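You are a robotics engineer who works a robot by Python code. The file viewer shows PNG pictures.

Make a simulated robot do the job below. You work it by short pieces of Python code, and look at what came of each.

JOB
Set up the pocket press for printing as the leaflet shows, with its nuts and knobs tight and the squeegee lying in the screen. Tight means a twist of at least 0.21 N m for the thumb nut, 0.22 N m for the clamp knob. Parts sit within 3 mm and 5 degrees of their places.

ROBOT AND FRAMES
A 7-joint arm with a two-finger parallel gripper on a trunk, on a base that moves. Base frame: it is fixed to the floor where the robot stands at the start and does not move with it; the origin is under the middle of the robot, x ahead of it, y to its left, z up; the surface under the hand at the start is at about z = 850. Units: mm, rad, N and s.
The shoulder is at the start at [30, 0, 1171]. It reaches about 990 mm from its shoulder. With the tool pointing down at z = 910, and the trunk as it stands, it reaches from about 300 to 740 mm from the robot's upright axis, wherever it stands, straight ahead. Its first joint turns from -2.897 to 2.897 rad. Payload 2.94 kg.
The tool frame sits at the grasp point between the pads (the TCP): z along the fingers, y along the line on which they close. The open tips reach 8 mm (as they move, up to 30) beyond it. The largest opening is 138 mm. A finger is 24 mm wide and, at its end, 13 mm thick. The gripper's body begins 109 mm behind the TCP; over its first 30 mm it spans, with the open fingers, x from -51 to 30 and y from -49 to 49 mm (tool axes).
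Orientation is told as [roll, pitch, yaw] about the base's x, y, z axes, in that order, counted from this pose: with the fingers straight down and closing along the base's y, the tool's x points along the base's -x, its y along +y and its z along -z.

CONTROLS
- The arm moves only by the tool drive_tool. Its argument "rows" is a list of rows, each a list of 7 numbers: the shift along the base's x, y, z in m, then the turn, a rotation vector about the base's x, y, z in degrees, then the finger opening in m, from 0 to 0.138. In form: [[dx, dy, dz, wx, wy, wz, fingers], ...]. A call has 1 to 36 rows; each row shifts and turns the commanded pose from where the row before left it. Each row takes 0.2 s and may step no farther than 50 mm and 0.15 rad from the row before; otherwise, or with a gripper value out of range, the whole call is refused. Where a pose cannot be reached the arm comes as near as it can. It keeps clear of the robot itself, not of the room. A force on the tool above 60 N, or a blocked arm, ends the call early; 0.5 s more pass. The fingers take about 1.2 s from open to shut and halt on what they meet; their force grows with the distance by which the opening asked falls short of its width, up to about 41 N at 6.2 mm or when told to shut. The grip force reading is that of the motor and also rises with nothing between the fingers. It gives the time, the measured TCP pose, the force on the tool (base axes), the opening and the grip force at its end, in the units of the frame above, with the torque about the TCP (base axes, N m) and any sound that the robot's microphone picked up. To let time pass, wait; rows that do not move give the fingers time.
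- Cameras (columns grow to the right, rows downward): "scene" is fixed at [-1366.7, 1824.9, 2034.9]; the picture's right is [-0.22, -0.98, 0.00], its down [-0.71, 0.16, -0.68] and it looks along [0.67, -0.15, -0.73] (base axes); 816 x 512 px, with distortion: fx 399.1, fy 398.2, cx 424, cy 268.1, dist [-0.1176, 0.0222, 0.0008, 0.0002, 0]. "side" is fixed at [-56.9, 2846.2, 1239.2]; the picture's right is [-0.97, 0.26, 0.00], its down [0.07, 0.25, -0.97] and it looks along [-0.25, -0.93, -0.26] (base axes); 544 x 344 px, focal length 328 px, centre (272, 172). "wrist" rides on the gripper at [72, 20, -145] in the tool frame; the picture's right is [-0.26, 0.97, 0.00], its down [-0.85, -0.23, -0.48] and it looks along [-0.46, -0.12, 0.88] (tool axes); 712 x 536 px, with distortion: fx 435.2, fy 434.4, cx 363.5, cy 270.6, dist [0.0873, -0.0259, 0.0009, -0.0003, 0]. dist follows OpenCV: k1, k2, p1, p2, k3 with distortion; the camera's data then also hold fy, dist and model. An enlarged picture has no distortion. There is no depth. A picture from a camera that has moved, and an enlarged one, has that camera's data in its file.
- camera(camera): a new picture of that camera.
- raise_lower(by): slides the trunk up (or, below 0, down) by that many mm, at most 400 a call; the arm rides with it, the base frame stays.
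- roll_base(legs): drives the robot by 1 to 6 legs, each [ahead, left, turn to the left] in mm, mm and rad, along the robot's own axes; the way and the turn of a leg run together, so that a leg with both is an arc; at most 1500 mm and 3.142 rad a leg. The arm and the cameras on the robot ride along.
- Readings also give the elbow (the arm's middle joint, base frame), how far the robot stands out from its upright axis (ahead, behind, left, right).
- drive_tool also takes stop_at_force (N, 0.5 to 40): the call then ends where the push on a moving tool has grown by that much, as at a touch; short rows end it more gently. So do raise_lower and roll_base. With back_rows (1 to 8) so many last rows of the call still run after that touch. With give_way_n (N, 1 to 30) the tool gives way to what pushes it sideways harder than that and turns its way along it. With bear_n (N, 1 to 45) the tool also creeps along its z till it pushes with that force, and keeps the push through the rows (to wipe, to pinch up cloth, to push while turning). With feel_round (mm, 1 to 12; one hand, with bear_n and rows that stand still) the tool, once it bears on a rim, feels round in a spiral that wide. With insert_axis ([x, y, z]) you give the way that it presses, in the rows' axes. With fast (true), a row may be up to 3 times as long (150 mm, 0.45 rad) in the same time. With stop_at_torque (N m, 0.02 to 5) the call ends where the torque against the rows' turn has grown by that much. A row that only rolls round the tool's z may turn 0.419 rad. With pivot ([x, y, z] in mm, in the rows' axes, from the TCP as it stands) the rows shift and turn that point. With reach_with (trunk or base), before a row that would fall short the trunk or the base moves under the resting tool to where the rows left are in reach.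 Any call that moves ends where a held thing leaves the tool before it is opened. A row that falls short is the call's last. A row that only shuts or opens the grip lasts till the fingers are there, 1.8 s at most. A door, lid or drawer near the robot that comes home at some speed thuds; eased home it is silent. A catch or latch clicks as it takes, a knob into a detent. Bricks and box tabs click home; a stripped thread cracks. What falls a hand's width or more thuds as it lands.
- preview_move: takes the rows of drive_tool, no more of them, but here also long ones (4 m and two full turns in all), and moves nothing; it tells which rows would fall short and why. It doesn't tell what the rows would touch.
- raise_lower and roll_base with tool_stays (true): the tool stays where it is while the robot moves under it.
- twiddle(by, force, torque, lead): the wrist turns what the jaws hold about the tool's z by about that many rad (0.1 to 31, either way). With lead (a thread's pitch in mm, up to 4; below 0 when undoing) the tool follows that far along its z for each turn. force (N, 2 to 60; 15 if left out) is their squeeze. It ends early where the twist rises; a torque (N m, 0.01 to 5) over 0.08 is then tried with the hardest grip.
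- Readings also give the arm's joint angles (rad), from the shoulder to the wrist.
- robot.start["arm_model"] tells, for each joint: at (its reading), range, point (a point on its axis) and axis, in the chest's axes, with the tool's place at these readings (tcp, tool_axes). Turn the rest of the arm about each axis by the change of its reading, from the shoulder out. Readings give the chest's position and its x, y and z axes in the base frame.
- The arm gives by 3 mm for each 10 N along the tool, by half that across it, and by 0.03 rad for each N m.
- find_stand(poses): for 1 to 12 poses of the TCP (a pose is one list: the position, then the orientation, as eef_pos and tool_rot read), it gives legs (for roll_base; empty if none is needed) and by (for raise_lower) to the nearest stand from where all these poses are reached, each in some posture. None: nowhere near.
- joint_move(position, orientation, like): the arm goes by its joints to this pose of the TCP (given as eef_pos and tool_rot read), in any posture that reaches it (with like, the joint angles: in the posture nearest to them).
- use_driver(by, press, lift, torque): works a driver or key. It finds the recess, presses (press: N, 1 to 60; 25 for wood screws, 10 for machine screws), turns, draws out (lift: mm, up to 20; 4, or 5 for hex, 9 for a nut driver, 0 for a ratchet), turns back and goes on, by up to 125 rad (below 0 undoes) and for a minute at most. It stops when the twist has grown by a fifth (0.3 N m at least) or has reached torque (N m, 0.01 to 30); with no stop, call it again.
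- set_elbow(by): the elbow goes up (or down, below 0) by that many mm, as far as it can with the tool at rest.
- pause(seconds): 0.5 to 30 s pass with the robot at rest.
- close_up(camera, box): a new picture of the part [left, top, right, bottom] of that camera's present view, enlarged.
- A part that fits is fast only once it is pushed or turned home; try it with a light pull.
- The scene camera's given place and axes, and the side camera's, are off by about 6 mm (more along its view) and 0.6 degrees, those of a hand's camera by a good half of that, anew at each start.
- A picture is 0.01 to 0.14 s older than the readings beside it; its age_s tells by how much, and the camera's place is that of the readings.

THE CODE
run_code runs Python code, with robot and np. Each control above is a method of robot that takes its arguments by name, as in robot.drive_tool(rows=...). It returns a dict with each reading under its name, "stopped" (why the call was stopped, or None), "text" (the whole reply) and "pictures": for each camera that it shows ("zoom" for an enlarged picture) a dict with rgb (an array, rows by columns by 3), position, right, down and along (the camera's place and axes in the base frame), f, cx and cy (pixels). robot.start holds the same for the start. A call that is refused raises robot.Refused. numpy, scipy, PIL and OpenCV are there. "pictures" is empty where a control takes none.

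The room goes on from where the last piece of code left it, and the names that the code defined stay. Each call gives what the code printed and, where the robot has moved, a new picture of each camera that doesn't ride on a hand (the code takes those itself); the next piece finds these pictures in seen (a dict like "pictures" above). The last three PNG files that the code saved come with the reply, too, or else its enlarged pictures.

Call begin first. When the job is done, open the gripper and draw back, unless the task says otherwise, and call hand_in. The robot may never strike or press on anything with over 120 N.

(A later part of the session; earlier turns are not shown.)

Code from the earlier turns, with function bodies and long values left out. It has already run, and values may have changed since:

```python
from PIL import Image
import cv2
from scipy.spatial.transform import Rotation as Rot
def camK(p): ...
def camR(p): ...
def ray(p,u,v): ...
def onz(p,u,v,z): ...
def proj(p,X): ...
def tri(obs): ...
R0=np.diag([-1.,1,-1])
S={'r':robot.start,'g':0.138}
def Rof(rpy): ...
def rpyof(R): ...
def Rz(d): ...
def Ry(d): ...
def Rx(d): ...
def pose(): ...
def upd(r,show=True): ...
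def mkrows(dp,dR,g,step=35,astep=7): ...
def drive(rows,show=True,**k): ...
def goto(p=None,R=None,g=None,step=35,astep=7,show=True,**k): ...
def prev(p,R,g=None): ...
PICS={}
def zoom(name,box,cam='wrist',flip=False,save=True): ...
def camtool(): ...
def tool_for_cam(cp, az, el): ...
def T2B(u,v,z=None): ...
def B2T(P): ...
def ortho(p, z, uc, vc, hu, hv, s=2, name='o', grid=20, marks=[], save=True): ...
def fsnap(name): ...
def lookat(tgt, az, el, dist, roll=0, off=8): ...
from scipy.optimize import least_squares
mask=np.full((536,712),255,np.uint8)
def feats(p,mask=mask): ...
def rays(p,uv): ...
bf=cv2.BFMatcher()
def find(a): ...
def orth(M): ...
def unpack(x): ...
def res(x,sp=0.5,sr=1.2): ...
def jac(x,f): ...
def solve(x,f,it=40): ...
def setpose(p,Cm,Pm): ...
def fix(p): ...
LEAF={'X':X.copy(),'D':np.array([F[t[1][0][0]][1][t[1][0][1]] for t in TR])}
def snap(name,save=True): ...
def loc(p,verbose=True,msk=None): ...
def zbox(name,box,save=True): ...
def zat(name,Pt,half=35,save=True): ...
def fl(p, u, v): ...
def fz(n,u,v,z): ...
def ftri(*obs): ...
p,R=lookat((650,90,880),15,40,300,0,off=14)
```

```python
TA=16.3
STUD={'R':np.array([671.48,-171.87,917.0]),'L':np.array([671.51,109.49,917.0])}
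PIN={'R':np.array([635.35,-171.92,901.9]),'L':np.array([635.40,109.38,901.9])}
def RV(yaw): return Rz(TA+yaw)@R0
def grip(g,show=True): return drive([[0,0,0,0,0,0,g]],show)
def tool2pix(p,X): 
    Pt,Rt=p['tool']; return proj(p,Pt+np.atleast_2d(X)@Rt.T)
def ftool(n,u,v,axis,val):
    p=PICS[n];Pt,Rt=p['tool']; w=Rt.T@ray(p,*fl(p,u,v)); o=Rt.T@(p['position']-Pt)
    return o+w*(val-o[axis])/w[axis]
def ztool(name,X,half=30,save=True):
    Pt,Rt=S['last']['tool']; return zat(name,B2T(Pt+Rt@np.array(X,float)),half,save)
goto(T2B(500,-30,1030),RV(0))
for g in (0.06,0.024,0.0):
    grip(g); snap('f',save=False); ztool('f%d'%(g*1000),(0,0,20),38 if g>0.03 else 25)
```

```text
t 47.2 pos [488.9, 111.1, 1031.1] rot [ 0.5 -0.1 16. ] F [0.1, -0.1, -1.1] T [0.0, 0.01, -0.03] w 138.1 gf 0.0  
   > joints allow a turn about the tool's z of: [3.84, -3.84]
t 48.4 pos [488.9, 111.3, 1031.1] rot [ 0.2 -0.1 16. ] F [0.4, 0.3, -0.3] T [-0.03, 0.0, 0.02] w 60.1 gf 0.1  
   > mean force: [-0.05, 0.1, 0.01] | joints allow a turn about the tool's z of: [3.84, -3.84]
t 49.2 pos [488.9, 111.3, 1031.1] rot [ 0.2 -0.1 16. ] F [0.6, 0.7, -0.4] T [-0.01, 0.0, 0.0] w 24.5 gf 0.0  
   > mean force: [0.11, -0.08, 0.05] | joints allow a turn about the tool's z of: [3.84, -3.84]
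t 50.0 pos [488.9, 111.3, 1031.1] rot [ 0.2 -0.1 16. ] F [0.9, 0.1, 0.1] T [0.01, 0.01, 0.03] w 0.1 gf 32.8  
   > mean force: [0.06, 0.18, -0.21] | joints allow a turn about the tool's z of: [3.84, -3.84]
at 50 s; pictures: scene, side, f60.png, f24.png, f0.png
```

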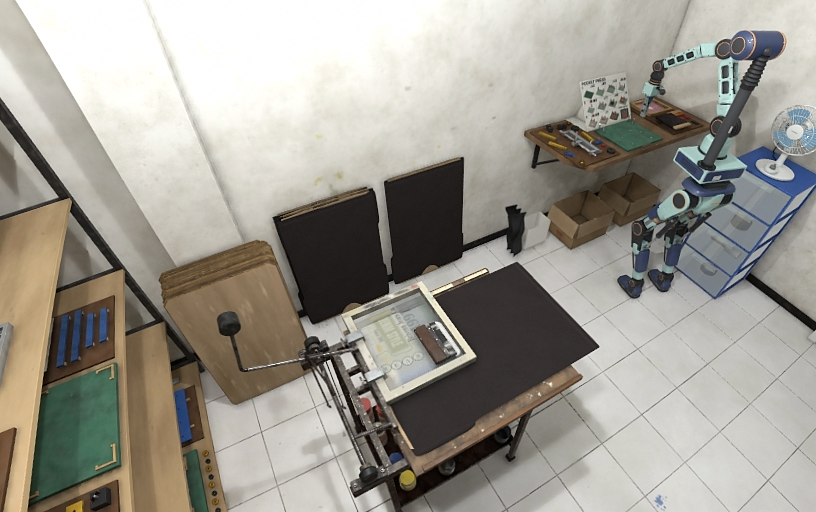

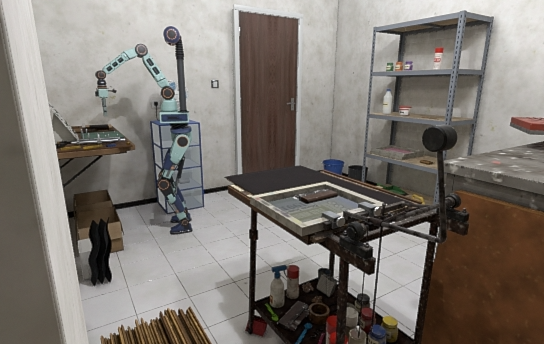

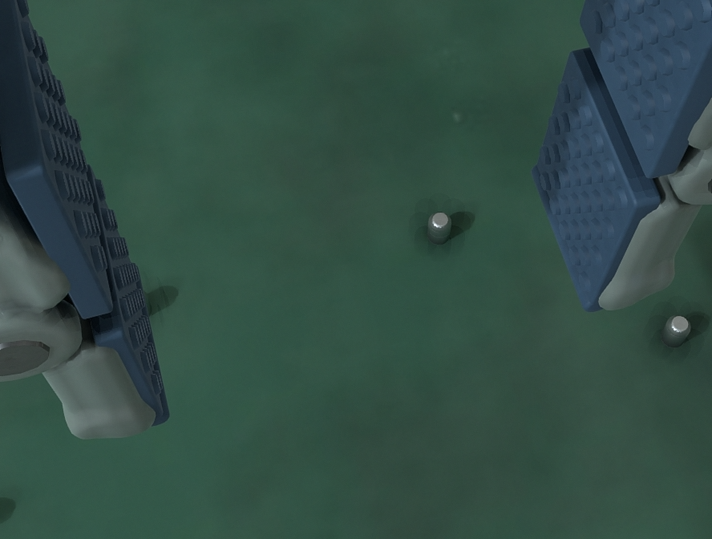

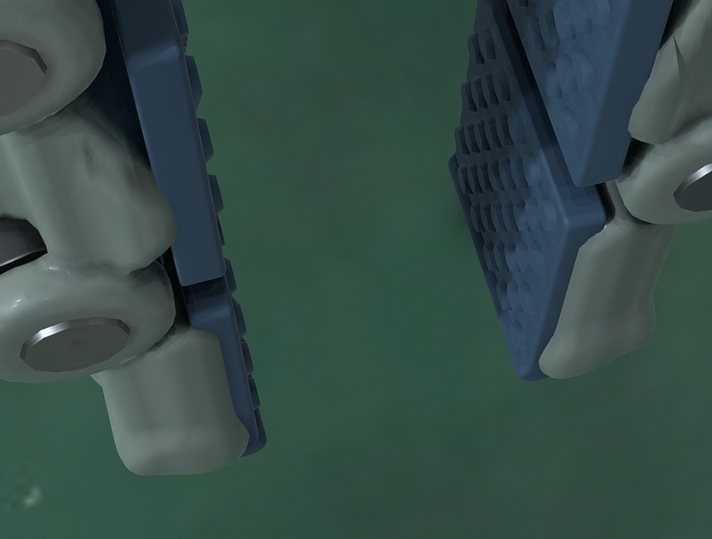

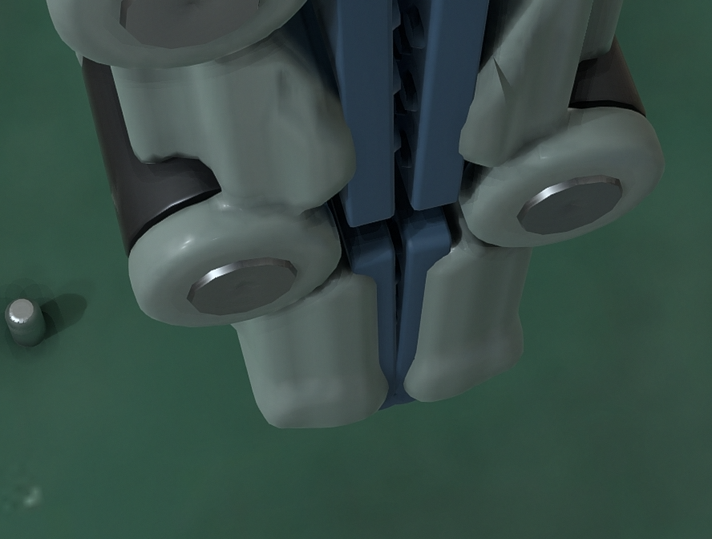

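```python
for n,pts in [('f60',[(586,311),(531,170),(170,420),(640,205),(572,52)]),('f24',[(522,382),(447,160),(268,452),(575,222)]),('f0',[(396,407),(394,228)])]:
    for i,q in enumerate(pts):
        print(n,q,'x=+12',ftool(n,*q,0,12),'x=-12',ftool(n,*q,0,-12))
PICS['open']=PICS['a3']
for q in [(527,265),(499,218),(174,355)]: print(q,ftool('open',*q,0,12),ftool('open',*q,0,-12))
```

```text
f60 (586, 311) x=+12 [ 12.   -31.28  27.13] x=-12 [-12.   -51.13  94.82]
f60 (531, 170) x=+12 [ 12.   -16.81 -21.98] x=-12 [-12.   -31.12  26.9 ]
f60 (170, 420) x=+12 [12.   29.92 27.55] x=-12 [-12.    33.51  95.4 ]
f60 (640, 205) x=+12 [ 12.   -33.01  -5.3 ] x=-12 [-12.   -53.53  49.97]
f60 (572, 52) x=+12 [ 12.   -18.11 -44.66] x=-12 [-12.   -32.92  -4.47]
f24 (522, 382) x=+12 [ 12.   -13.07  27.82] x=-12 [-12.   -25.96  95.78]
f24 (447, 160) x=+12 [ 12.    -3.55 -22.15] x=-12 [-12.   -12.78  26.66]
f24 (268, 452) x=+12 [12.   11.71 28.91] x=-12 [-12.     8.32  97.28]
f24 (575, 222) x=+12 [ 12.   -14.91  -5.77] x=-12 [-12.   -28.49  49.32]
f0 (396, 407) x=+12 [12.   -0.66 25.76] x=-12 [-12.    -8.79  92.93]
f0 (394, 228) x=+12 [ 12.     0.25 -12.97] x=-12 [-12.    -7.53  39.36]
(527, 265) [ 12.   -71.63   7.28] [ -12.   -106.94   67.37]
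(499, 218) [ 12.   -45.23 -36.36] [-12.   -70.43   7.01]
(174, 355) [12.   69.07  7.64] [-12.    87.65  67.87]
at 50 s; pictures: none, as the robot has not moved
```

```python
def basepose():
    x,y,h=S['r']['robot x, y, heading']; return B2T([x,y,0])[:2],np.degrees(h)-TA
def base_to(u,v,hd=0,**k):
    x,y,h=S['r']['robot x, y, heading']
    legs=[]
    dh=np.radians(hd+TA)-h
    d=T2B(u,v)-[x,y]
    if abs(dh)>0.02: legs.append([0,0,float(dh)]); h=h+dh
    legs.append([float(d@[np.cos(h),np.sin(h)]),float(d@[-np.sin(h),np.cos(h)]),0])
    r=upd(robot.roll_base(legs=legs,**k)); print('base',basepose(),r['stands out']); return r
goto(T2B(450,-100,1060),RV(-10),0.06)
base_to(95,300)
print(B2T(pose()[0]))
```

```text
t 51.1 pos [459.2, 31.3, 1057.9] rot [ 0.2 -0.1  6.6] F [0.2, 0.0, -0.2] T [-0.04, -0.03, 0.01] w 59.7 gf 0.1  
   > joints allow a turn about the tool's z of: [3.142, -3.84]
t 55.3 pos [437.8, 477.4, 1058.8] rot [ 0.1  0.  23. ] F [-0.5, 0.1, -0.2] T [-0.01, 0.0, 0.02] w 59.7 gf 0.0  
base (array([ 93.84, 304.5 ]), np.float64(-0.14259017731078671)) [513.0, 283.0, 283.0, 283.0]
[ 554.19  335.34 1058.8 ]
at 55 s; pictures: scene, side
```

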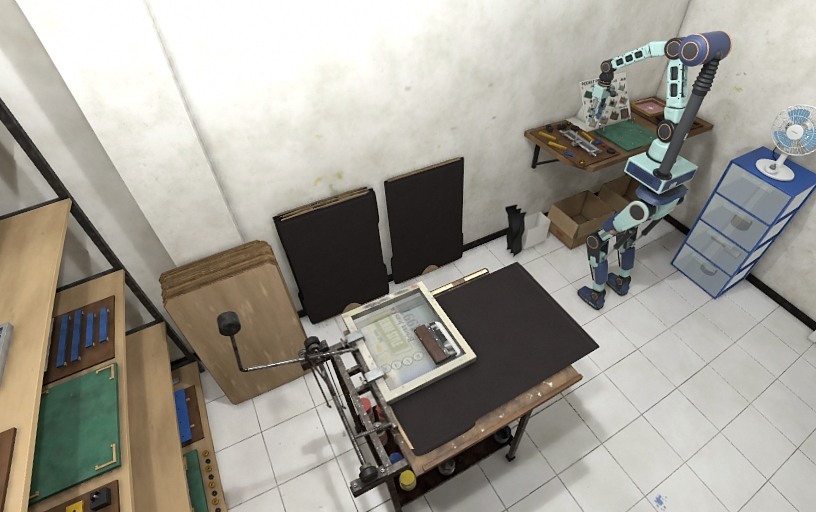

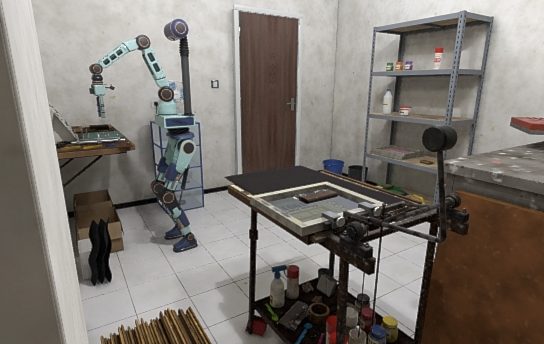

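```python
print('wall',fz('t1',340,211,850),fz('r0',250,112,850))
grip(0.138)
p,R=lookat((790,330,875),0,62,280,0,off=14); print(B2T(p),R[:,2])
prev(p,R)
goto(p,R); loc(snap('k0')); zat('k0z',(800,345,880),60)
```

```text
wall [893.73 342.07 850.  ] [ 892.13 -298.16  850.  ]
t 56.3 pos [437.7, 477.9, 1058.9] rot [ 0.1  0.  23. ] F [-0.2, -0.2, -0.2] T [-0.01, 0.01, 0.01] w 138.0 gf 0.1  
   > mean force: [-0.1, 0.11, 0.02] | joints allow a turn about the tool's z of: [3.142, -3.84]
[ 765.26  329.84 1000.18] [ 0.23  0.06 -0.97]
every row is in reach
t 58.3 pos [641.6, 529.9, 999.8] rot [ -3.6 -12.7  32.1] F [0.5, -0.6, -0.2] T [0.02, -0.08, 0.02] w 138.0 gf 0.1  
   > joints allow a turn about the tool's z of: [3.84, -3.316]
loc: few 0
at 58 s; pictures: scene, side, k0.png, k0z.png
```

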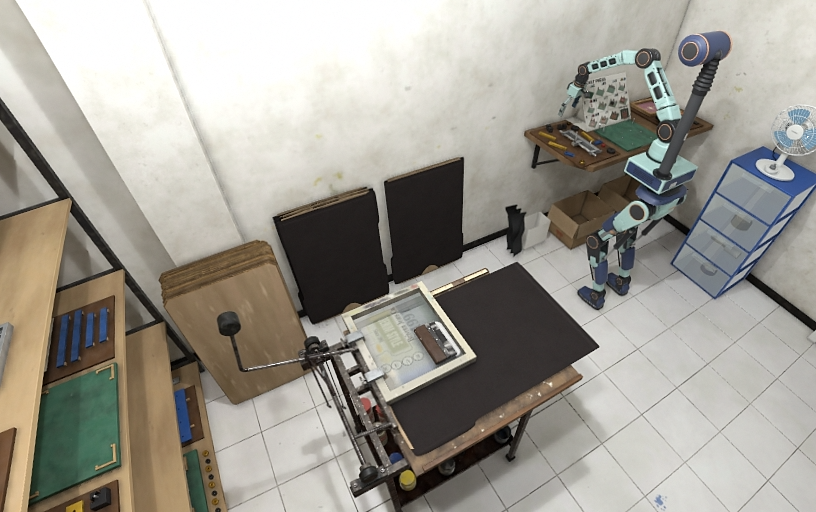

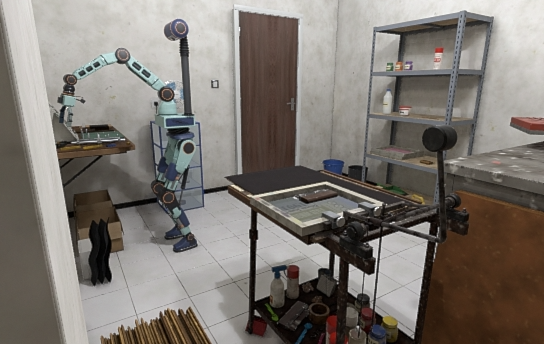

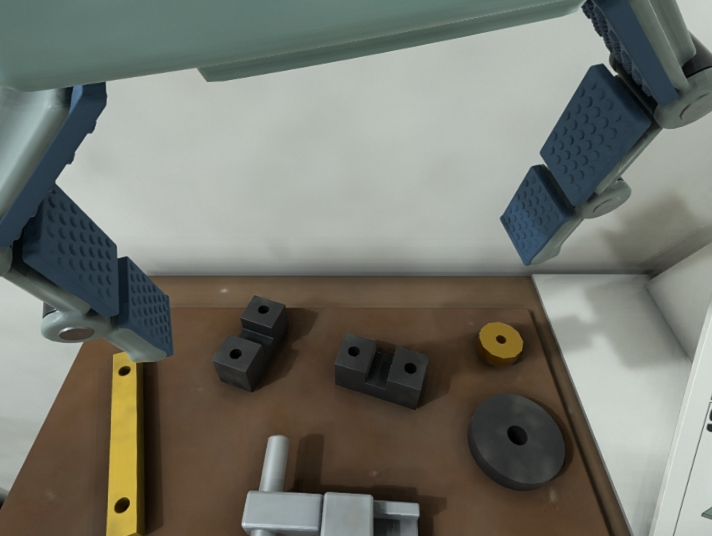

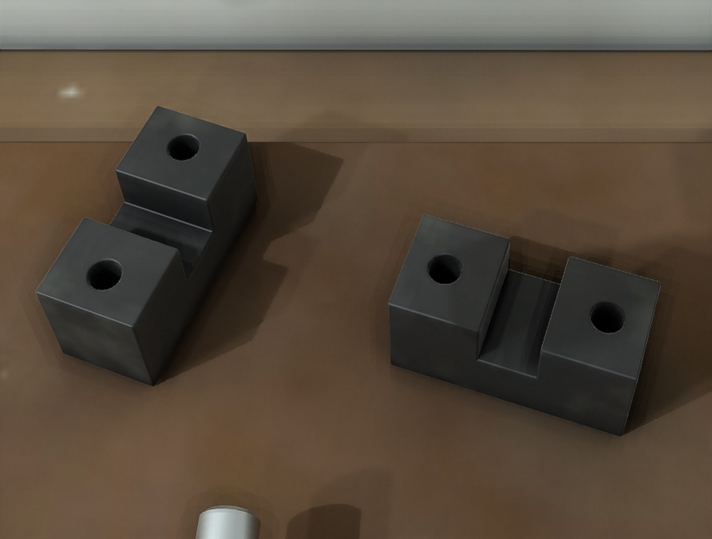

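```python
p,R=lookat((790,345,875),-25,42,280,0,off=14); print(B2T(p),R[:,2])
goto(p,R); snap('k1'); zat('k1z',(800,345,880),60)
```

```text
[730.07 372.77 984.17] [ 0.55 -0.08 -0.83]
t 59.8 pos [596.8, 562.4, 984.7] rot [ -9.8 -32.7   8.9] F [0.3, -0.4, -0.1] T [0.04, 0.03, 0.0] w 138.0 gf 0.0  
   > joints allow a turn about the tool's z of: [3.491, -4.538]
at 60 s; pictures: scene, side, k1.png, k1z.png
```

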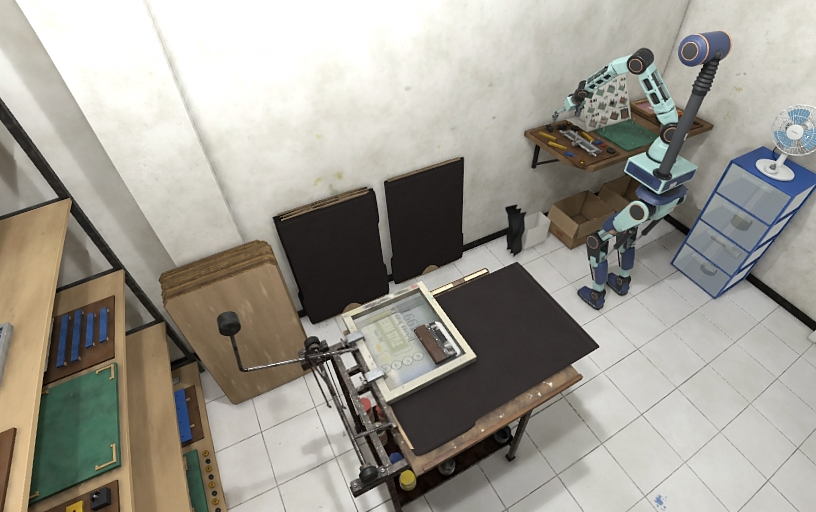

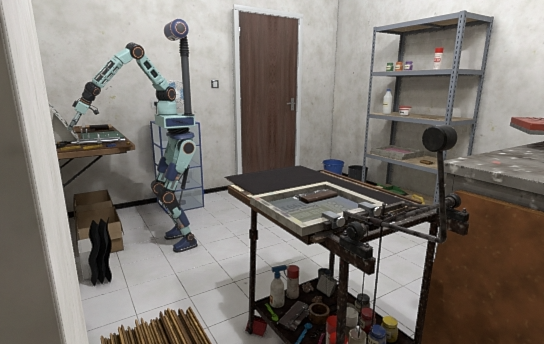

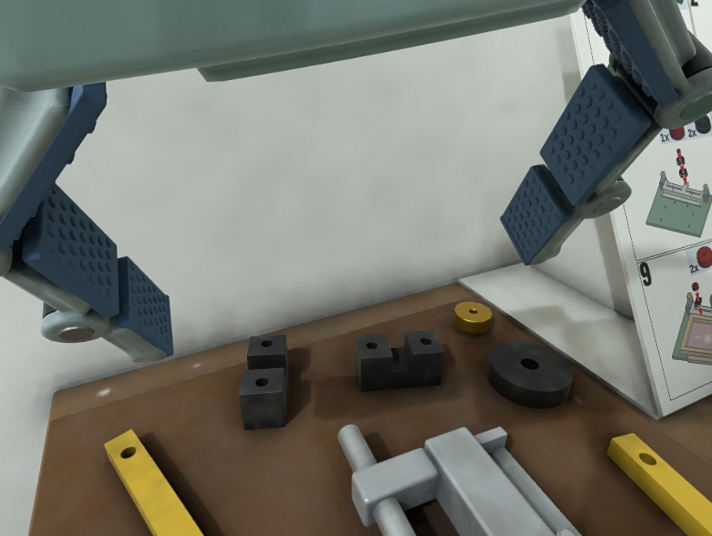

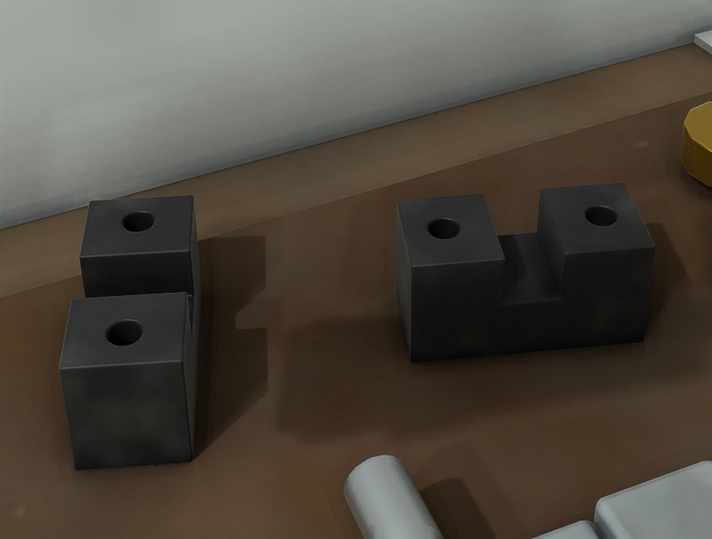

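```python
B1=[ftri(('k0z',183,147),('k1z',138,221)),ftri(('k0z',105,274),('k1z',124,333))]
B2=[ftri(('k0z',445,269),('k1z',443,228)),ftri(('k0z',607,317),('k1z',601,215))]
for B in (B1,B2):
    print(B, np.linalg.norm(B[0][0]-B[1][0]), np.degrees(np.arctan2(*(B[0][0]-B[1][0])[[1,0]])))
for a,b in [((37,292),(60,367)),((133,326),(183,361)),((154,385),(192,461)),((64,352),(75,468)),((158,106),(91,201)),((247,134),(192,196)),((389,303),(412,266)),((479,331),(503,259)),((541,350),(565,254)),((637,377),(655,245)),((622,435),(643,341)),((478,360),(502,303))]:
    print(ftri(('k0z',*a),('k1z',*b)))
print(np.linalg.norm(fz('k0z',428,269,884)-fz('k0z',462,269,884)))
```

```text
[(array([828.16, 385.56, 887.97]), array([0.5, 0.5])), (array([795.03, 398.11, 887.34]), array([0.6, 0.6]))] 35.438183183077605 -20.749202786224124
[(array([796.06, 324.97, 887.93]), array([0.7, 0.6])), (array([784.22, 291.14, 888.5 ]), array([0.2, 0.2]))] 35.843101750745134 70.70354717247284
(array([790.59, 411.85, 887.73]), array([1.4, 1.5]))
(array([782.5 , 389.99, 887.43]), array([0.4, 0.4]))
(array([782.57, 390.08, 860.06]), array([0. , 0.1]))
(array([790.74, 412.03, 860.23]), array([1.3, 1.5]))
(array([840.34, 393.16, 887.76]), array([0.6, 0.6]))
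(array([832.69, 371.31, 887.13]), array([1.1, 1.1]))
(array([788.09, 336.83, 887.46]), array([0.4, 0.4]))
(array([781.73, 317.97, 887.3 ]), array([0.5, 0.5]))
(array([777.17, 305.26, 887.59]), array([0.2, 0.2]))
(array([771.01, 286.16, 887.9 ]), array([0.9, 0.8]))
(array([771.04, 286.05, 860.09]), array([0.3, 0.3]))
(array([781.28, 317.86, 875.27]), array([0.7, 0.7]))
7.439311169653215
at 60 s; pictures: none, as the robot has not moved
```

```python
def RT(yaw,tilt=0): return Rz(TA+yaw)@Ry(-tilt)@R0
def circ(c,r,n=40,ax=None):
    a=np.linspace(0,2*np.pi,n); return np.array(c)+np.c_[r*np.cos(a),r*np.sin(a),0*a]
def ov(n,curves,name=None,col=(255,0,255)):
    p=PICS[n]; im=p['rgb'].copy()
    for cu in curves:
        q=proj(p,np.atleast_2d(cu)@Rz(TA).T)
        if len(q)==1: cv2.drawMarker(im,tuple(int(round(t)) for t in q[0]),col,cv2.MARKER_CROSS,12,1)
        else: cv2.polylines(im,[np.round(q*16).astype(np.int32)],False,col,1,cv2.LINE_AA,4)
    Image.fromarray(im[::-1,::-1]).save((name or n)+'.png')
def tp(): P_,R_=pose(); return B2T(P_)
def gt(u,v,z,R=None,g=None,**k): return goto(T2B(u,v,z),R,g,**k)
def rel(du=0,dv=0,dz=0,dyaw=0,g=None,step=25,astep=6,**k):
    return drive(mkrows(T2B(du,dv,dz),Rz(dyaw),S['g'] if g is None else g,step,astep),**k)
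def upd(r,show=True):
    S['r']=r
    if show:
        Rr=Rz(-TA)@Rof(r['tool_rot'])@R0.T; e=Rot.from_matrix(Rr).as_euler('xyz',degrees=True)
        print('t',r['time'],'uvz',B2T(r['eef_pos']).round(1),'rpy',e.round(1),'F',B2T(r['wrist_force']).round(1),'T',B2T(r['ft_torque']).round(2),'w',r['gripper_width'],'gf',r['gripper_force'],('STOP: '+str(r['stopped'])) if r['stopped'] else '')
        known=('time:','eef_pos','tool_rot','wrist_force:','ft_torque','gripper_width','gripper_force','joint angles','elbow','trunk travel','robot x','stands out','chest p','chest a','joints allow')
        ex=[l for l in r['text'].split('\n') if not l.startswith(known)]
        if ex: print('   >',' | '.join(ex))
    return r
def tcp_for(tip,R,L=28): return T2B(*tip)-R[:,2]*L
R=RT(-20.5,8)
goto(tcp_for((811.6,391.8,915),R),R,0.046,step=25)
snap('k2'); zat('k2z',(811.6,391.8,888),35); ov('k2z',[circ((828.16,385.56,887.6),3.7),circ((795.03,398.11,887.6),3.7)])
```

```text
t 61.1 uvz [807.9 394.6 942.6] rpy [ -0.2  -7.9 -20.3] F [0.4 0.9 0.4] T [0.01 0.01 0.01] w 45.4 gf 0.1
at 61 s; pictures: scene, side, k2.png, k2z.png
```

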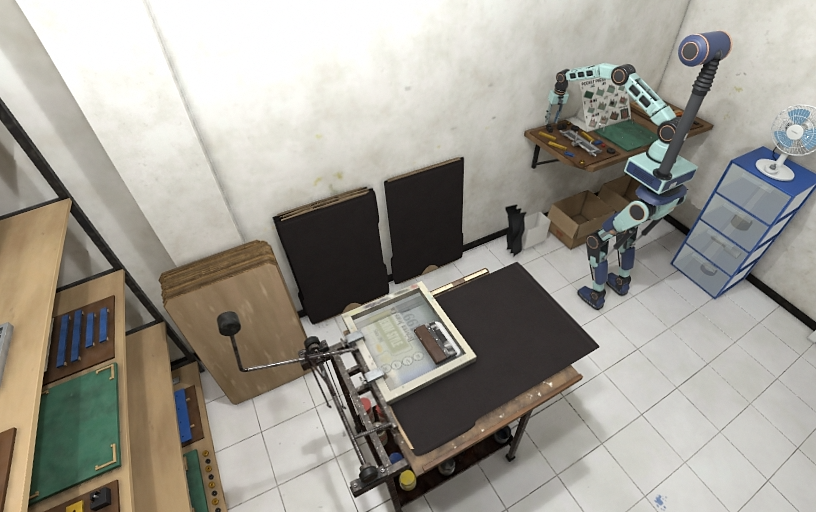

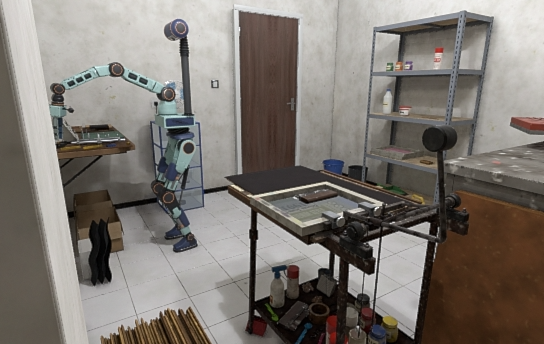

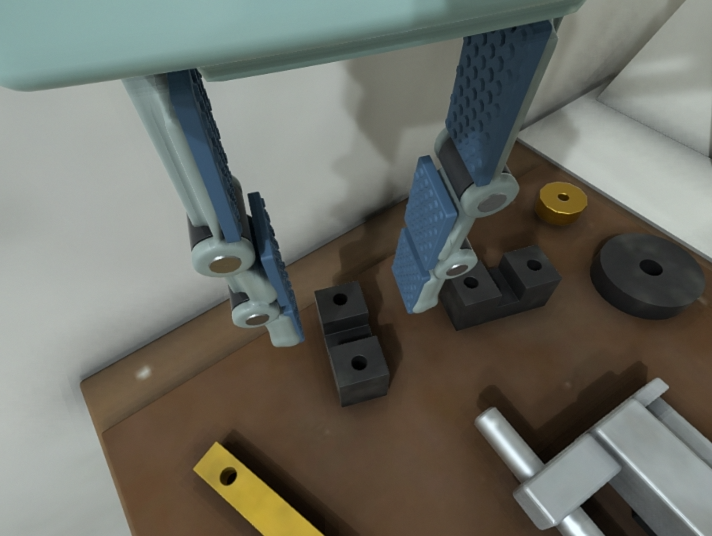

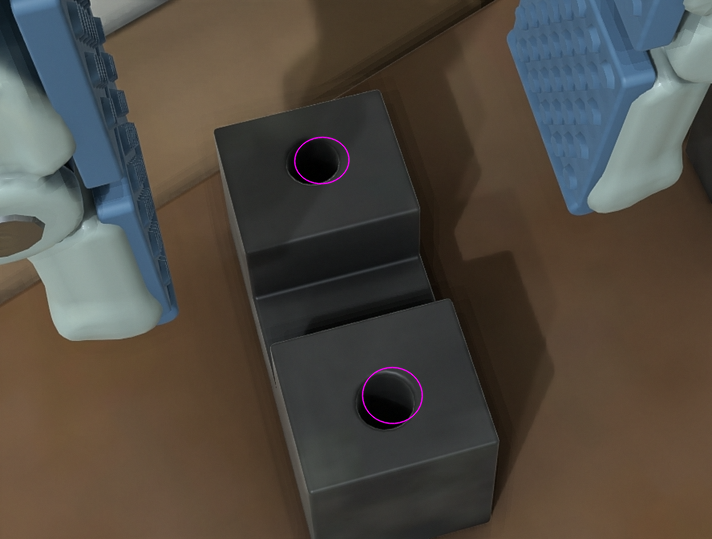

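```python
goto(tcp_for((811.4,392.0,868),R),R,0.040,step=12,stop_at_force=8)
grip(0.028); grip(0.0)
snap('k3',save=False); ztool('k3z',(0,0,8),28)
```

```text
t 63.5 uvz [808.8 393.3 894.1] rpy [  0.1  -7.7 -20.4] F [-0.6  0.5  0.7] T [-0.02 -0.03  0.  ] w 39.8 gf 0.0 
t 64.0 uvz [808.6 393.  894.6] rpy [  0.1  -7.7 -20.4] F [ 0.5  0.4 -0.4] T [ 0.01 -0.    0.01] w 27.6 gf 0.0 
   > mean force: [-0.17, 0.27, -0.12]
t 64.8 uvz [808.6 393.1 894.6] rpy [  0.1  -7.7 -20.4] F [-0.5 -0.1  0. ] T [-0.01 -0.03  0.07] w 24.1 gf 40.4 
   > mean force: [-0.13, 0.35, -0.4]
at 65 s; pictures: scene, side, k3z.png
```

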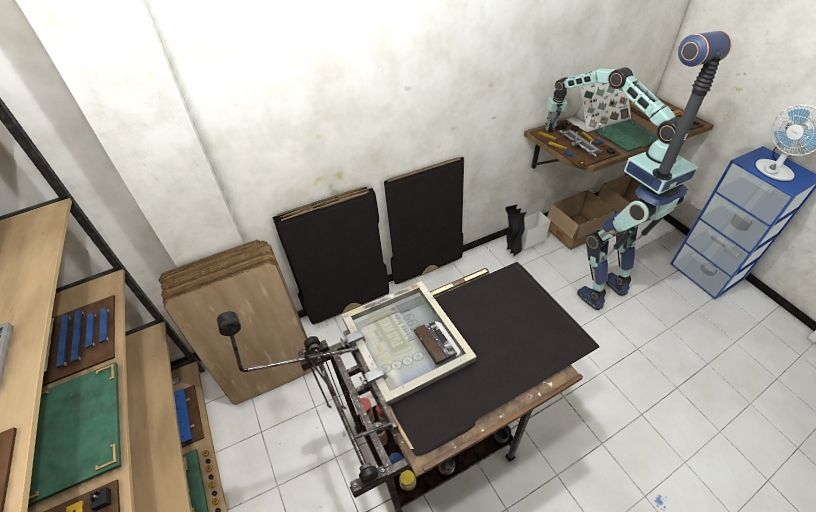

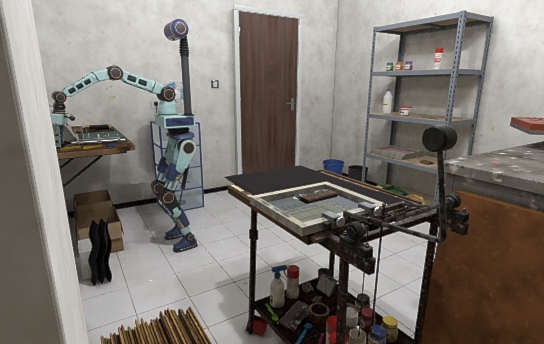

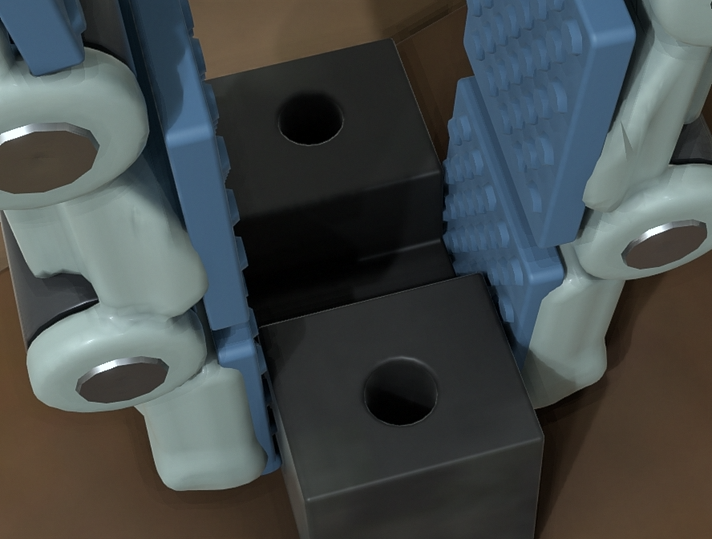

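```python
def totool(n,Pt):
    P_,R_=PICS[n]['tool']; return R_.T@(T2B(*Pt)-P_)
def hold(n,pix,z):
    P_,R_=PICS[n]['tool']
    pts=np.array([totool(n,fz(n,u,v,z)) for u,v in pix]); S['held']=dict(pts=pts,up=R_[2].copy(),z=z)
    print('held',pts,'up',R_[2],'world',[fz(n,u,v,z) for u,v in pix], np.linalg.norm(pts[0]-pts[-1]))
def heldw(p=None):
    P_,R_=(p or S['last'])['tool']; return B2T(P_+S['held']['pts']@R_.T), B2T(R_@S['held']['up'])
def ovheld(n,r=3.7,extra=[]):
    W,_=heldw(PICS[n]); ov(n,[circ(w,r) for w in W]+extra)
def place_pose(targets,R=None):
    h=S['held']; T=np.array([T2B(*t) for t in targets])
    if len(T)>1:
        a=h['pts'][-1]-h['pts'][0]; b=T[-1]-T[0]
        def fr(a,up):
            a=a-up*(a@up); a/=np.linalg.norm(a); return np.stack([a,np.cross(up,a),up],1)
        R=fr(b,np.array([0,0,1.]))@fr(a,h['up']).T
    else:
        w=R@h['up']; R=Rot.from_rotvec(np.cross(w,[0,0,1.])).as_matrix()@R
    return T.mean(0)-R@h['pts'].mean(0),R
hold('k3z',[(310.5,118),(400.5,391)],887.6)
rel(dz=8,step=4); rel(du=-30,dz=90)
snap('k4',save=False); ztool('k4z',(0,0,8),28); ovheld('k4z')
```

```text
held [[-20.21  -0.41  10.06]
 [ 15.39  -0.39   5.19]] up [-0.14  0.   -0.99] world [array([828.45, 384.57, 887.6 ]), array([794.76, 397.08, 887.6 ])] 35.929707341507076
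t 65.7 uvz [808.9 392.  902.8] rpy [  0.1  -7.7 -20.4] F [-1.7  0.4 -1.8] T [-0.    0.02 -0.02] w 24.1 gf 40.5 
t 66.9 uvz [778.5 392.  992.5] rpy [  0.1  -7.7 -20.4] F [ 0.1 -0.1 -1.7] T [ 0.02  0.02 -0.02] w 24.1 gf 40.7
at 67 s; pictures: scene, side, k4z.png
```

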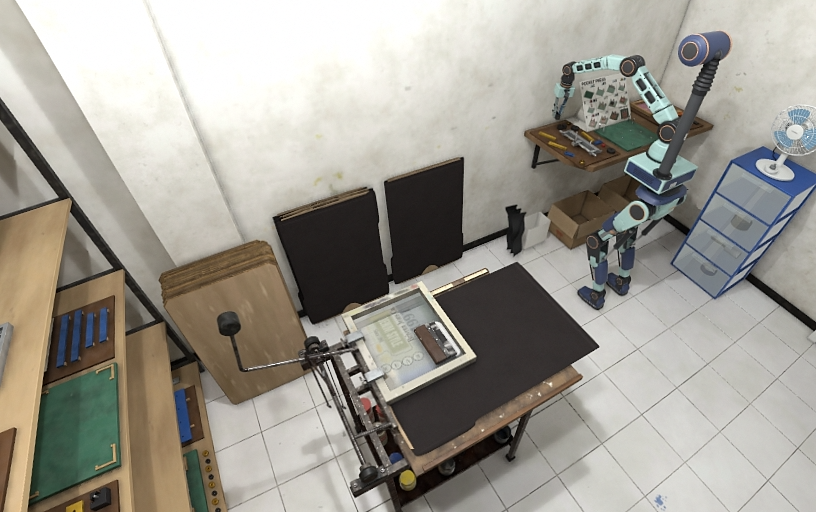

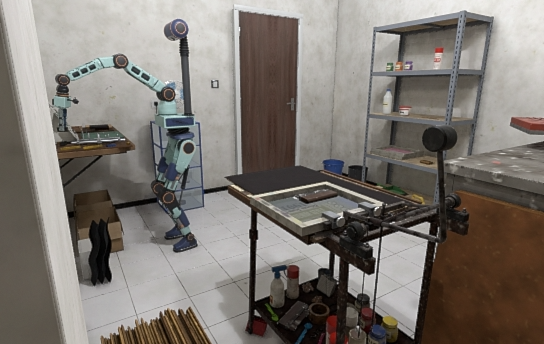

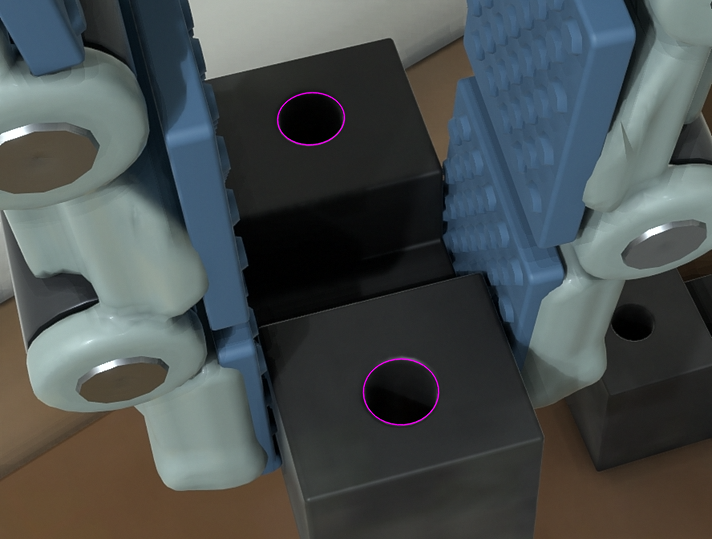

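```python
def hover(targets,z,R=None,**k):
    P_,R_=place_pose([(t[0],t[1],z) for t in targets],R); return goto(P_,R_,**k)
def gmask():
    m=np.full((536,712),255,np.uint8)
    cv2.fillPoly(m,[np.array([[0,536],[130,515],[515,450],[712,430],[712,536]])],0); return m
def err(targets):
    W,up=heldw(); T=np.array(targets)
    d=(T-W).mean(0)
    dy=0
    if len(T)>1:
        a=W[-1]-W[0];b=T[-1]-T[0]; dy=np.degrees(np.arctan2(a[0]*b[1]-a[1]*b[0],a[:2]@b[:2]))
    print('held at',W.round(2).tolist(),'err',d[:2],'dyaw %.2f'%dy,'tilt',np.degrees(up[:2]))
    return d,dy,up
def look(n='h'): return loc(snap(n,save=False),msk=gmask())
def correct(targets,z=None,**k):
    W,up=heldw(); zz=W[:,2].mean() if z is None else z
    P1,R1=place_pose([(t[0],t[1],zz) for t in targets],S['last']['tool'][1]); P0_,R0_=S['last']['tool']
    return drive(mkrows(P1-P0_,R1@R0_.T,S['g'],8,3),**k)
gt(650,390,1000)
TG=[STUD['L'],PIN['L']]
hover(TG,965,step=25)
look(); err(TG); correct(TG,952); look(); err(TG)
Image.fromarray(S['last']['rgb'][::-1,::-1]).save('h.png')
zat('hz',(650,109,905),45); ovheld('hz',extra=[circ(t,2) for t in TG]+[circ((t[0],t[1],865.8),3) for t in TG])
```

```text
t 68.1 uvz [649.1 390.3 999.1] rpy [  0.1  -7.8 -20.4] F [ 0.1 -0.6 -1.9] T [0.01 0.02 0.01] w 24.1 gf 40.6 
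t 71.0 uvz [649.9 110.1 972.5] rpy [ 0.4 -8.  -0.1] F [ 0.4  0.5 -1.9] T [-0.02 -0.01 -0.02] w 24.1 gf 41.3 
loc n 57 d [ 0.85  0.7  -0.34  1.8   0.49  0.07]
held at [[672.61, 110.36, 965.49], [636.68, 110.43, 965.33]] err [-1.19 -0.96] dyaw 0.29 tilt [-0.25 -0.32]
t 71.8 uvz [649.9 109.  960.9] rpy [ 0.1 -8.1  0.4] F [ 0.5 -0.4 -1.8] T [0.02 0.06 0.  ] w 24.1 gf 40.4 
loc n 43 d [ 0.22  0.79 -0.22 -0.09 -0.06  1.24]
held at [[671.62, 109.44, 953.58], [635.69, 109.14, 953.41]] err [-0.2   0.15] dyaw -0.30 tilt [-0.28  0.15]
at 72 s; pictures: scene, side, h.png, hz.png
```

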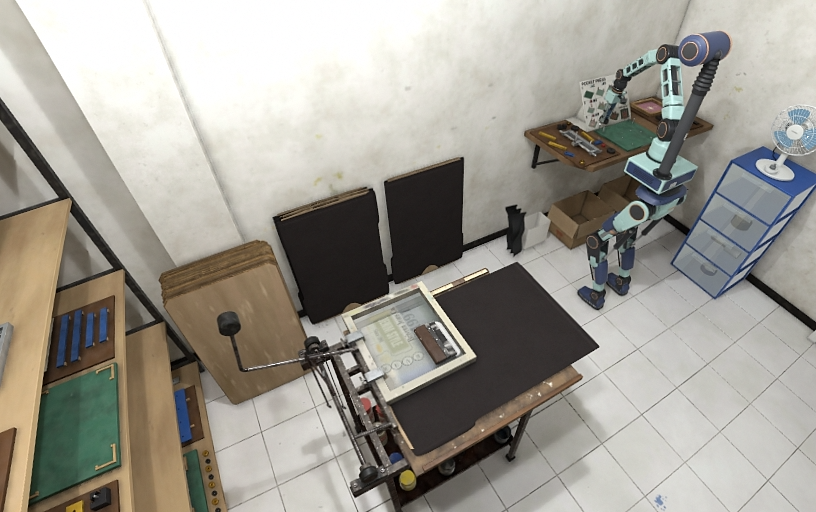

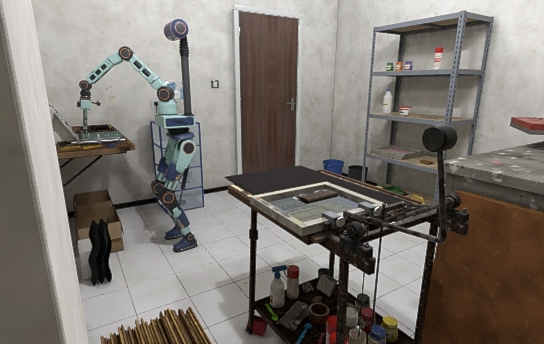

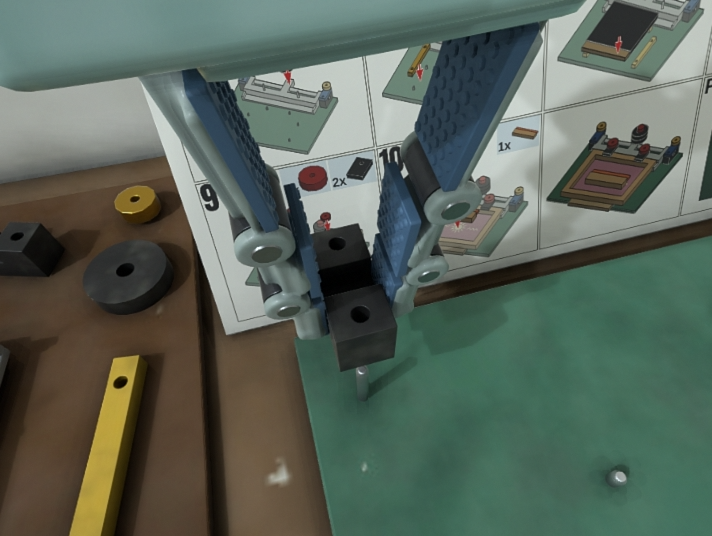

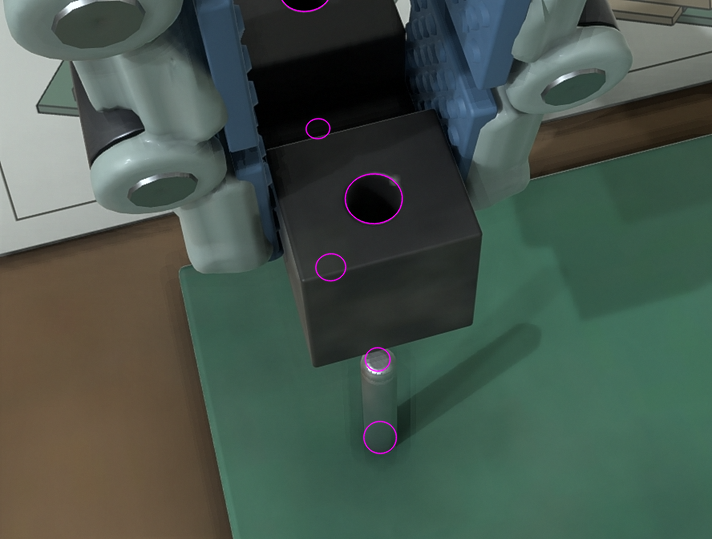

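```python
r=rel(dz=-16,step=3,stop_at_force=6)
if not r['stopped']:
    r=rel(dz=-16,step=3,stop_at_force=6)
look(); err(TG)
if not r['stopped']:
    r=rel(dz=-31,step=3,stop_at_force=6)
    look(); err(TG)
zat('hz',(650,109,895),40)
```

```text
t 73.4 uvz [649.  108.6 944. ] rpy [ 0.1 -8.1  0.4] F [-0.1  0.  -2.1] T [0.01 0.03 0.01] w 24.1 gf 41.2 
t 75.0 uvz [650.1 108.8 928.4] rpy [ 0.1 -8.1  0.4] F [ 0.2 -0.4 -2. ] T [-0.01  0.02 -0.01] w 24.1 gf 40.9 
loc n 39 d [-0.38  0.3  -0.74 -0.82  0.49  0.4 ]
held at [[670.81, 109.44, 920.53], [634.88, 109.19, 920.36]] err [0.61 0.12] dyaw -0.23 tilt [-0.27  0.16]
t 77.9 uvz [648.7 108.8 902. ] rpy [ 0.1 -8.   0.3] F [-0.1 -1.1  1.3] T [0.04 0.09 0.  ] w 24.1 gf 40.9 STOP: stopped in row 11: the force on the tool changed by as much as was asked; the commanded pose now lies on the row's line, as far along as the tool got
   > stopped in row 11: the force on the tool changed by as much as was asked; the commanded pose now lies on the row's line, as far along as the tool got
loc n 23 d [ 0.79  0.73  0.1   0.32 -0.39  0.35]
held at [[671.15, 109.16, 894.79], [635.22, 108.91, 894.69]] err [0.27 0.4 ] dyaw -0.22 tilt [-0.17  0.15]
at 78 s; pictures: scene, side, hz.png
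```

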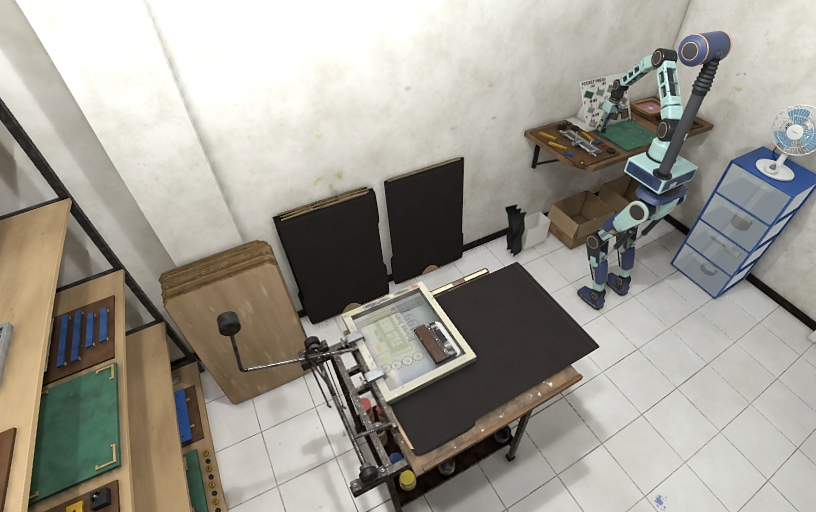

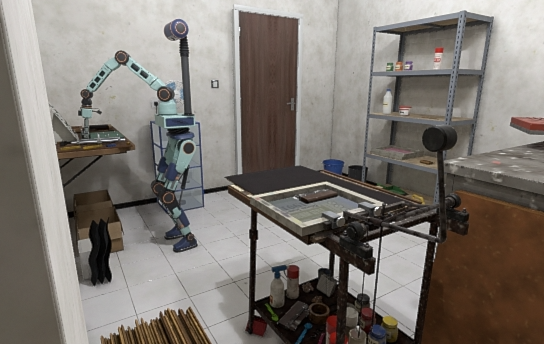

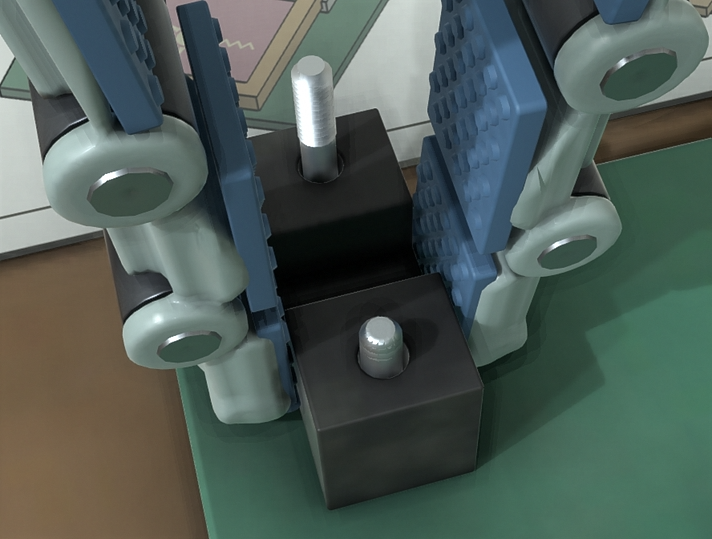

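```python
def upd(r,show=True):
    S['r']=r
    if show:
        Rr=Rz(-TA)@Rof(r['tool_rot'])@R0.T; e=Rot.from_matrix(Rr).as_euler('xyz',degrees=True)
        print('t',r['time'],'uvz',B2T(r['eef_pos']).round(1),'rpy',e.round(1),'F',B2T(r['wrist_force']).round(1),'T',B2T(r['ft_torque']).round(2),'w',r['gripper_width'],'gf',r['gripper_force'],'STOP' if r['stopped'] else '')
        known=('time:','eef_pos','tool_rot','wrist_force:','ft_torque','gripper_width','gripper_force','joint angles','elbow','trunk travel','robot x','stands out','chest p','chest a','joints allow')
        ex=[l.replace("; the commanded pose now lies on the row's line, as far along as the tool got",'') for l in r['text'].split('\n') if not l.startswith(known)]
        if ex: print('   >',' | '.join(ex))
    return r
grip(0.040); rel(dz=75,step=15)
gt(620,250,1000)
base_to(95,225)
R=RT(70.7,0)
gt(740,308,990,R); gt(790.1,308.05,945,R,0.042,step=20)
snap('k2'); zat('k2z',(790,308,888),35); ov('k2z',[circ((*B2[0][0][:2],887.6),3.7),circ((*B2[1][0][:2],887.6),3.7)])
```

```text
t 78.5 uvz [648.7 108.8 901.9] rpy [ 0.1 -7.8  0.3] F [ 0.4 -0.4 -0.8] T [-0.01 -0.01 -0.01] w 39.4 gf 0.6 
   > mean force: [0.21, 0.21, -0.33]
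t 79.9 uvz [648.8 108.9 975.7] rpy [ 0.1 -8.   0.5] F [-0.3 -0.2  0.4] T [0.02 0.   0.  ] w 39.4 gf 0.0 
t 81.4 uvz [ 620.5  249.9 1001.8] rpy [-0.4 -7.8  0.4] F [0.2 0.5 0.5] T [ 0.    0.01 -0.01] w 39.4 gf 0.1 
t 83.0 uvz [ 621.6  170.6 1001.7] rpy [-0.2 -7.7  0.4] F [-0.8 -0.2  0. ] T [-0.   -0.01 -0.03] w 39.4 gf 0.0 
base (array([ 92.98, 223.18]), np.float64(-0.02799861828462369)) [560.0, 283.0, 283.0, 283.0]
t 85.5 uvz [739.7 308.5 988.5] rpy [ 0.4  0.2 70.8] F [ 0.5  0.1 -0.4] T [ 0.    0.   -0.02] w 39.4 gf 0.1 
t 86.8 uvz [790.  307.9 946.5] rpy [-0.1 -0.2 70.8] F [-0.  -0.5 -0.3] T [-0.03 -0.03  0.02] w 41.4 gf 0.0
at 87 s; pictures: scene, side, k2.png, k2z.png
```

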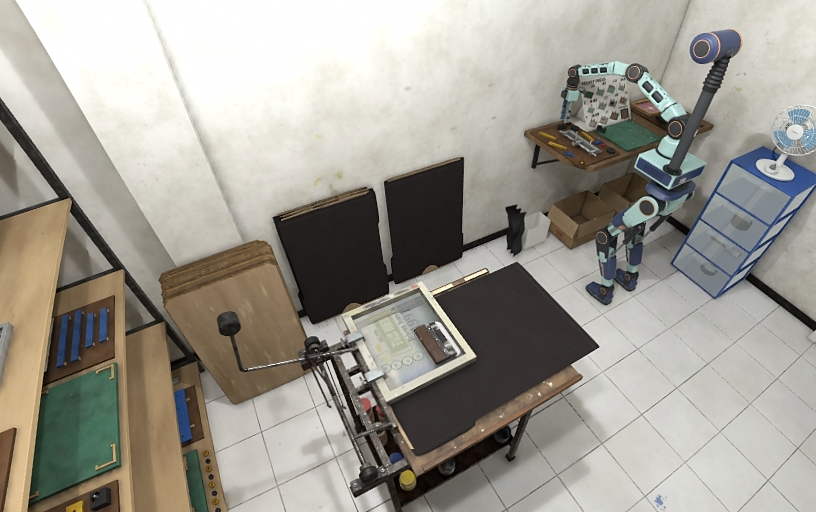

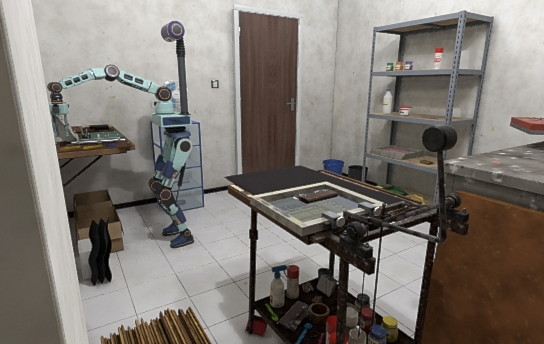

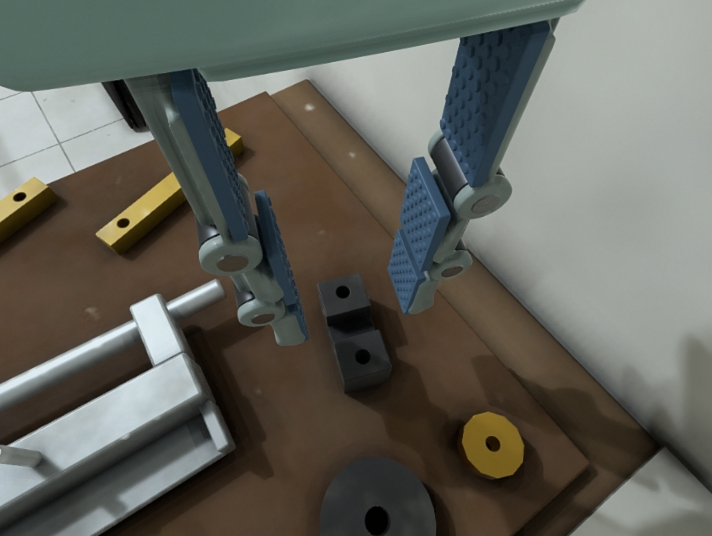

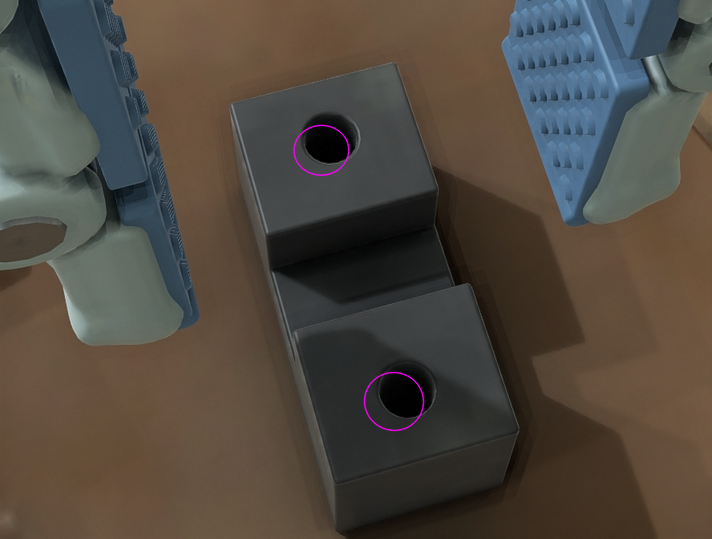

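```python
a,b=fz('k2z',332,139,888),fz('k2z',406,389,888); print(a,b)
print(ftri(('k0z',445,269),('k1z',443,228),('k2z',332,139)),ftri(('k0z',607,317),('k1z',601,215),('k2z',406,389)))
def aim(n,c,z,R=None,**k):
    # move so that tool centre (0,-0.5) comes over c, TCP at height z, relative to the picture's own pose
    P_,R_=PICS[n]['tool']; R=R_ if R is None else R
    d=T2B(c[0],c[1],z)-R@np.array([0,-0.5,0])-P_
    return drive(mkrows(d,R@R_.T,k.pop('g',S['g']),k.pop('step',12),4),**k)
aim('k2',(a+b)/2,895,RT(70.7),stop_at_force=8,g=0.038)
grip(0.028); grip(0.0)
snap('k3',save=False); ztool('k3z',(0,0,8),28)
```

```text
[798.08 325.27 888.  ] [786.3  291.39 888.  ]
(array([797.27, 324.95, 887.22]), array([3.7, 2. , 8.2])) (array([785.41, 290.95, 887.67]), array([3. , 2.7, 8.5]))
t 89.3 uvz [792.3 308.6 896.4] rpy [-0.4  0.  70.4] F [-0.1 -0.6  0.1] T [-0.03 -0.    0.01] w 37.4 gf 0.1 
t 89.9 uvz [792.3 308.8 896.2] rpy [-0.4  0.  70.4] F [-0.2  0.4  0.1] T [-0.01  0.01  0.  ] w 27.5 gf 0.1 
   > mean force: [-0.05, 0.5, 0.16]
t 90.7 uvz [792.3 308.8 896.2] rpy [-0.4  0.  70.4] F [ 0.1 -0.4 -0.1] T [ 0.06 -0.02  0.  ] w 24.0 gf 41.2 
   > mean force: [0.19, -0.2, -0.13]
at 91 s; pictures: scene, side, k3z.png
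```

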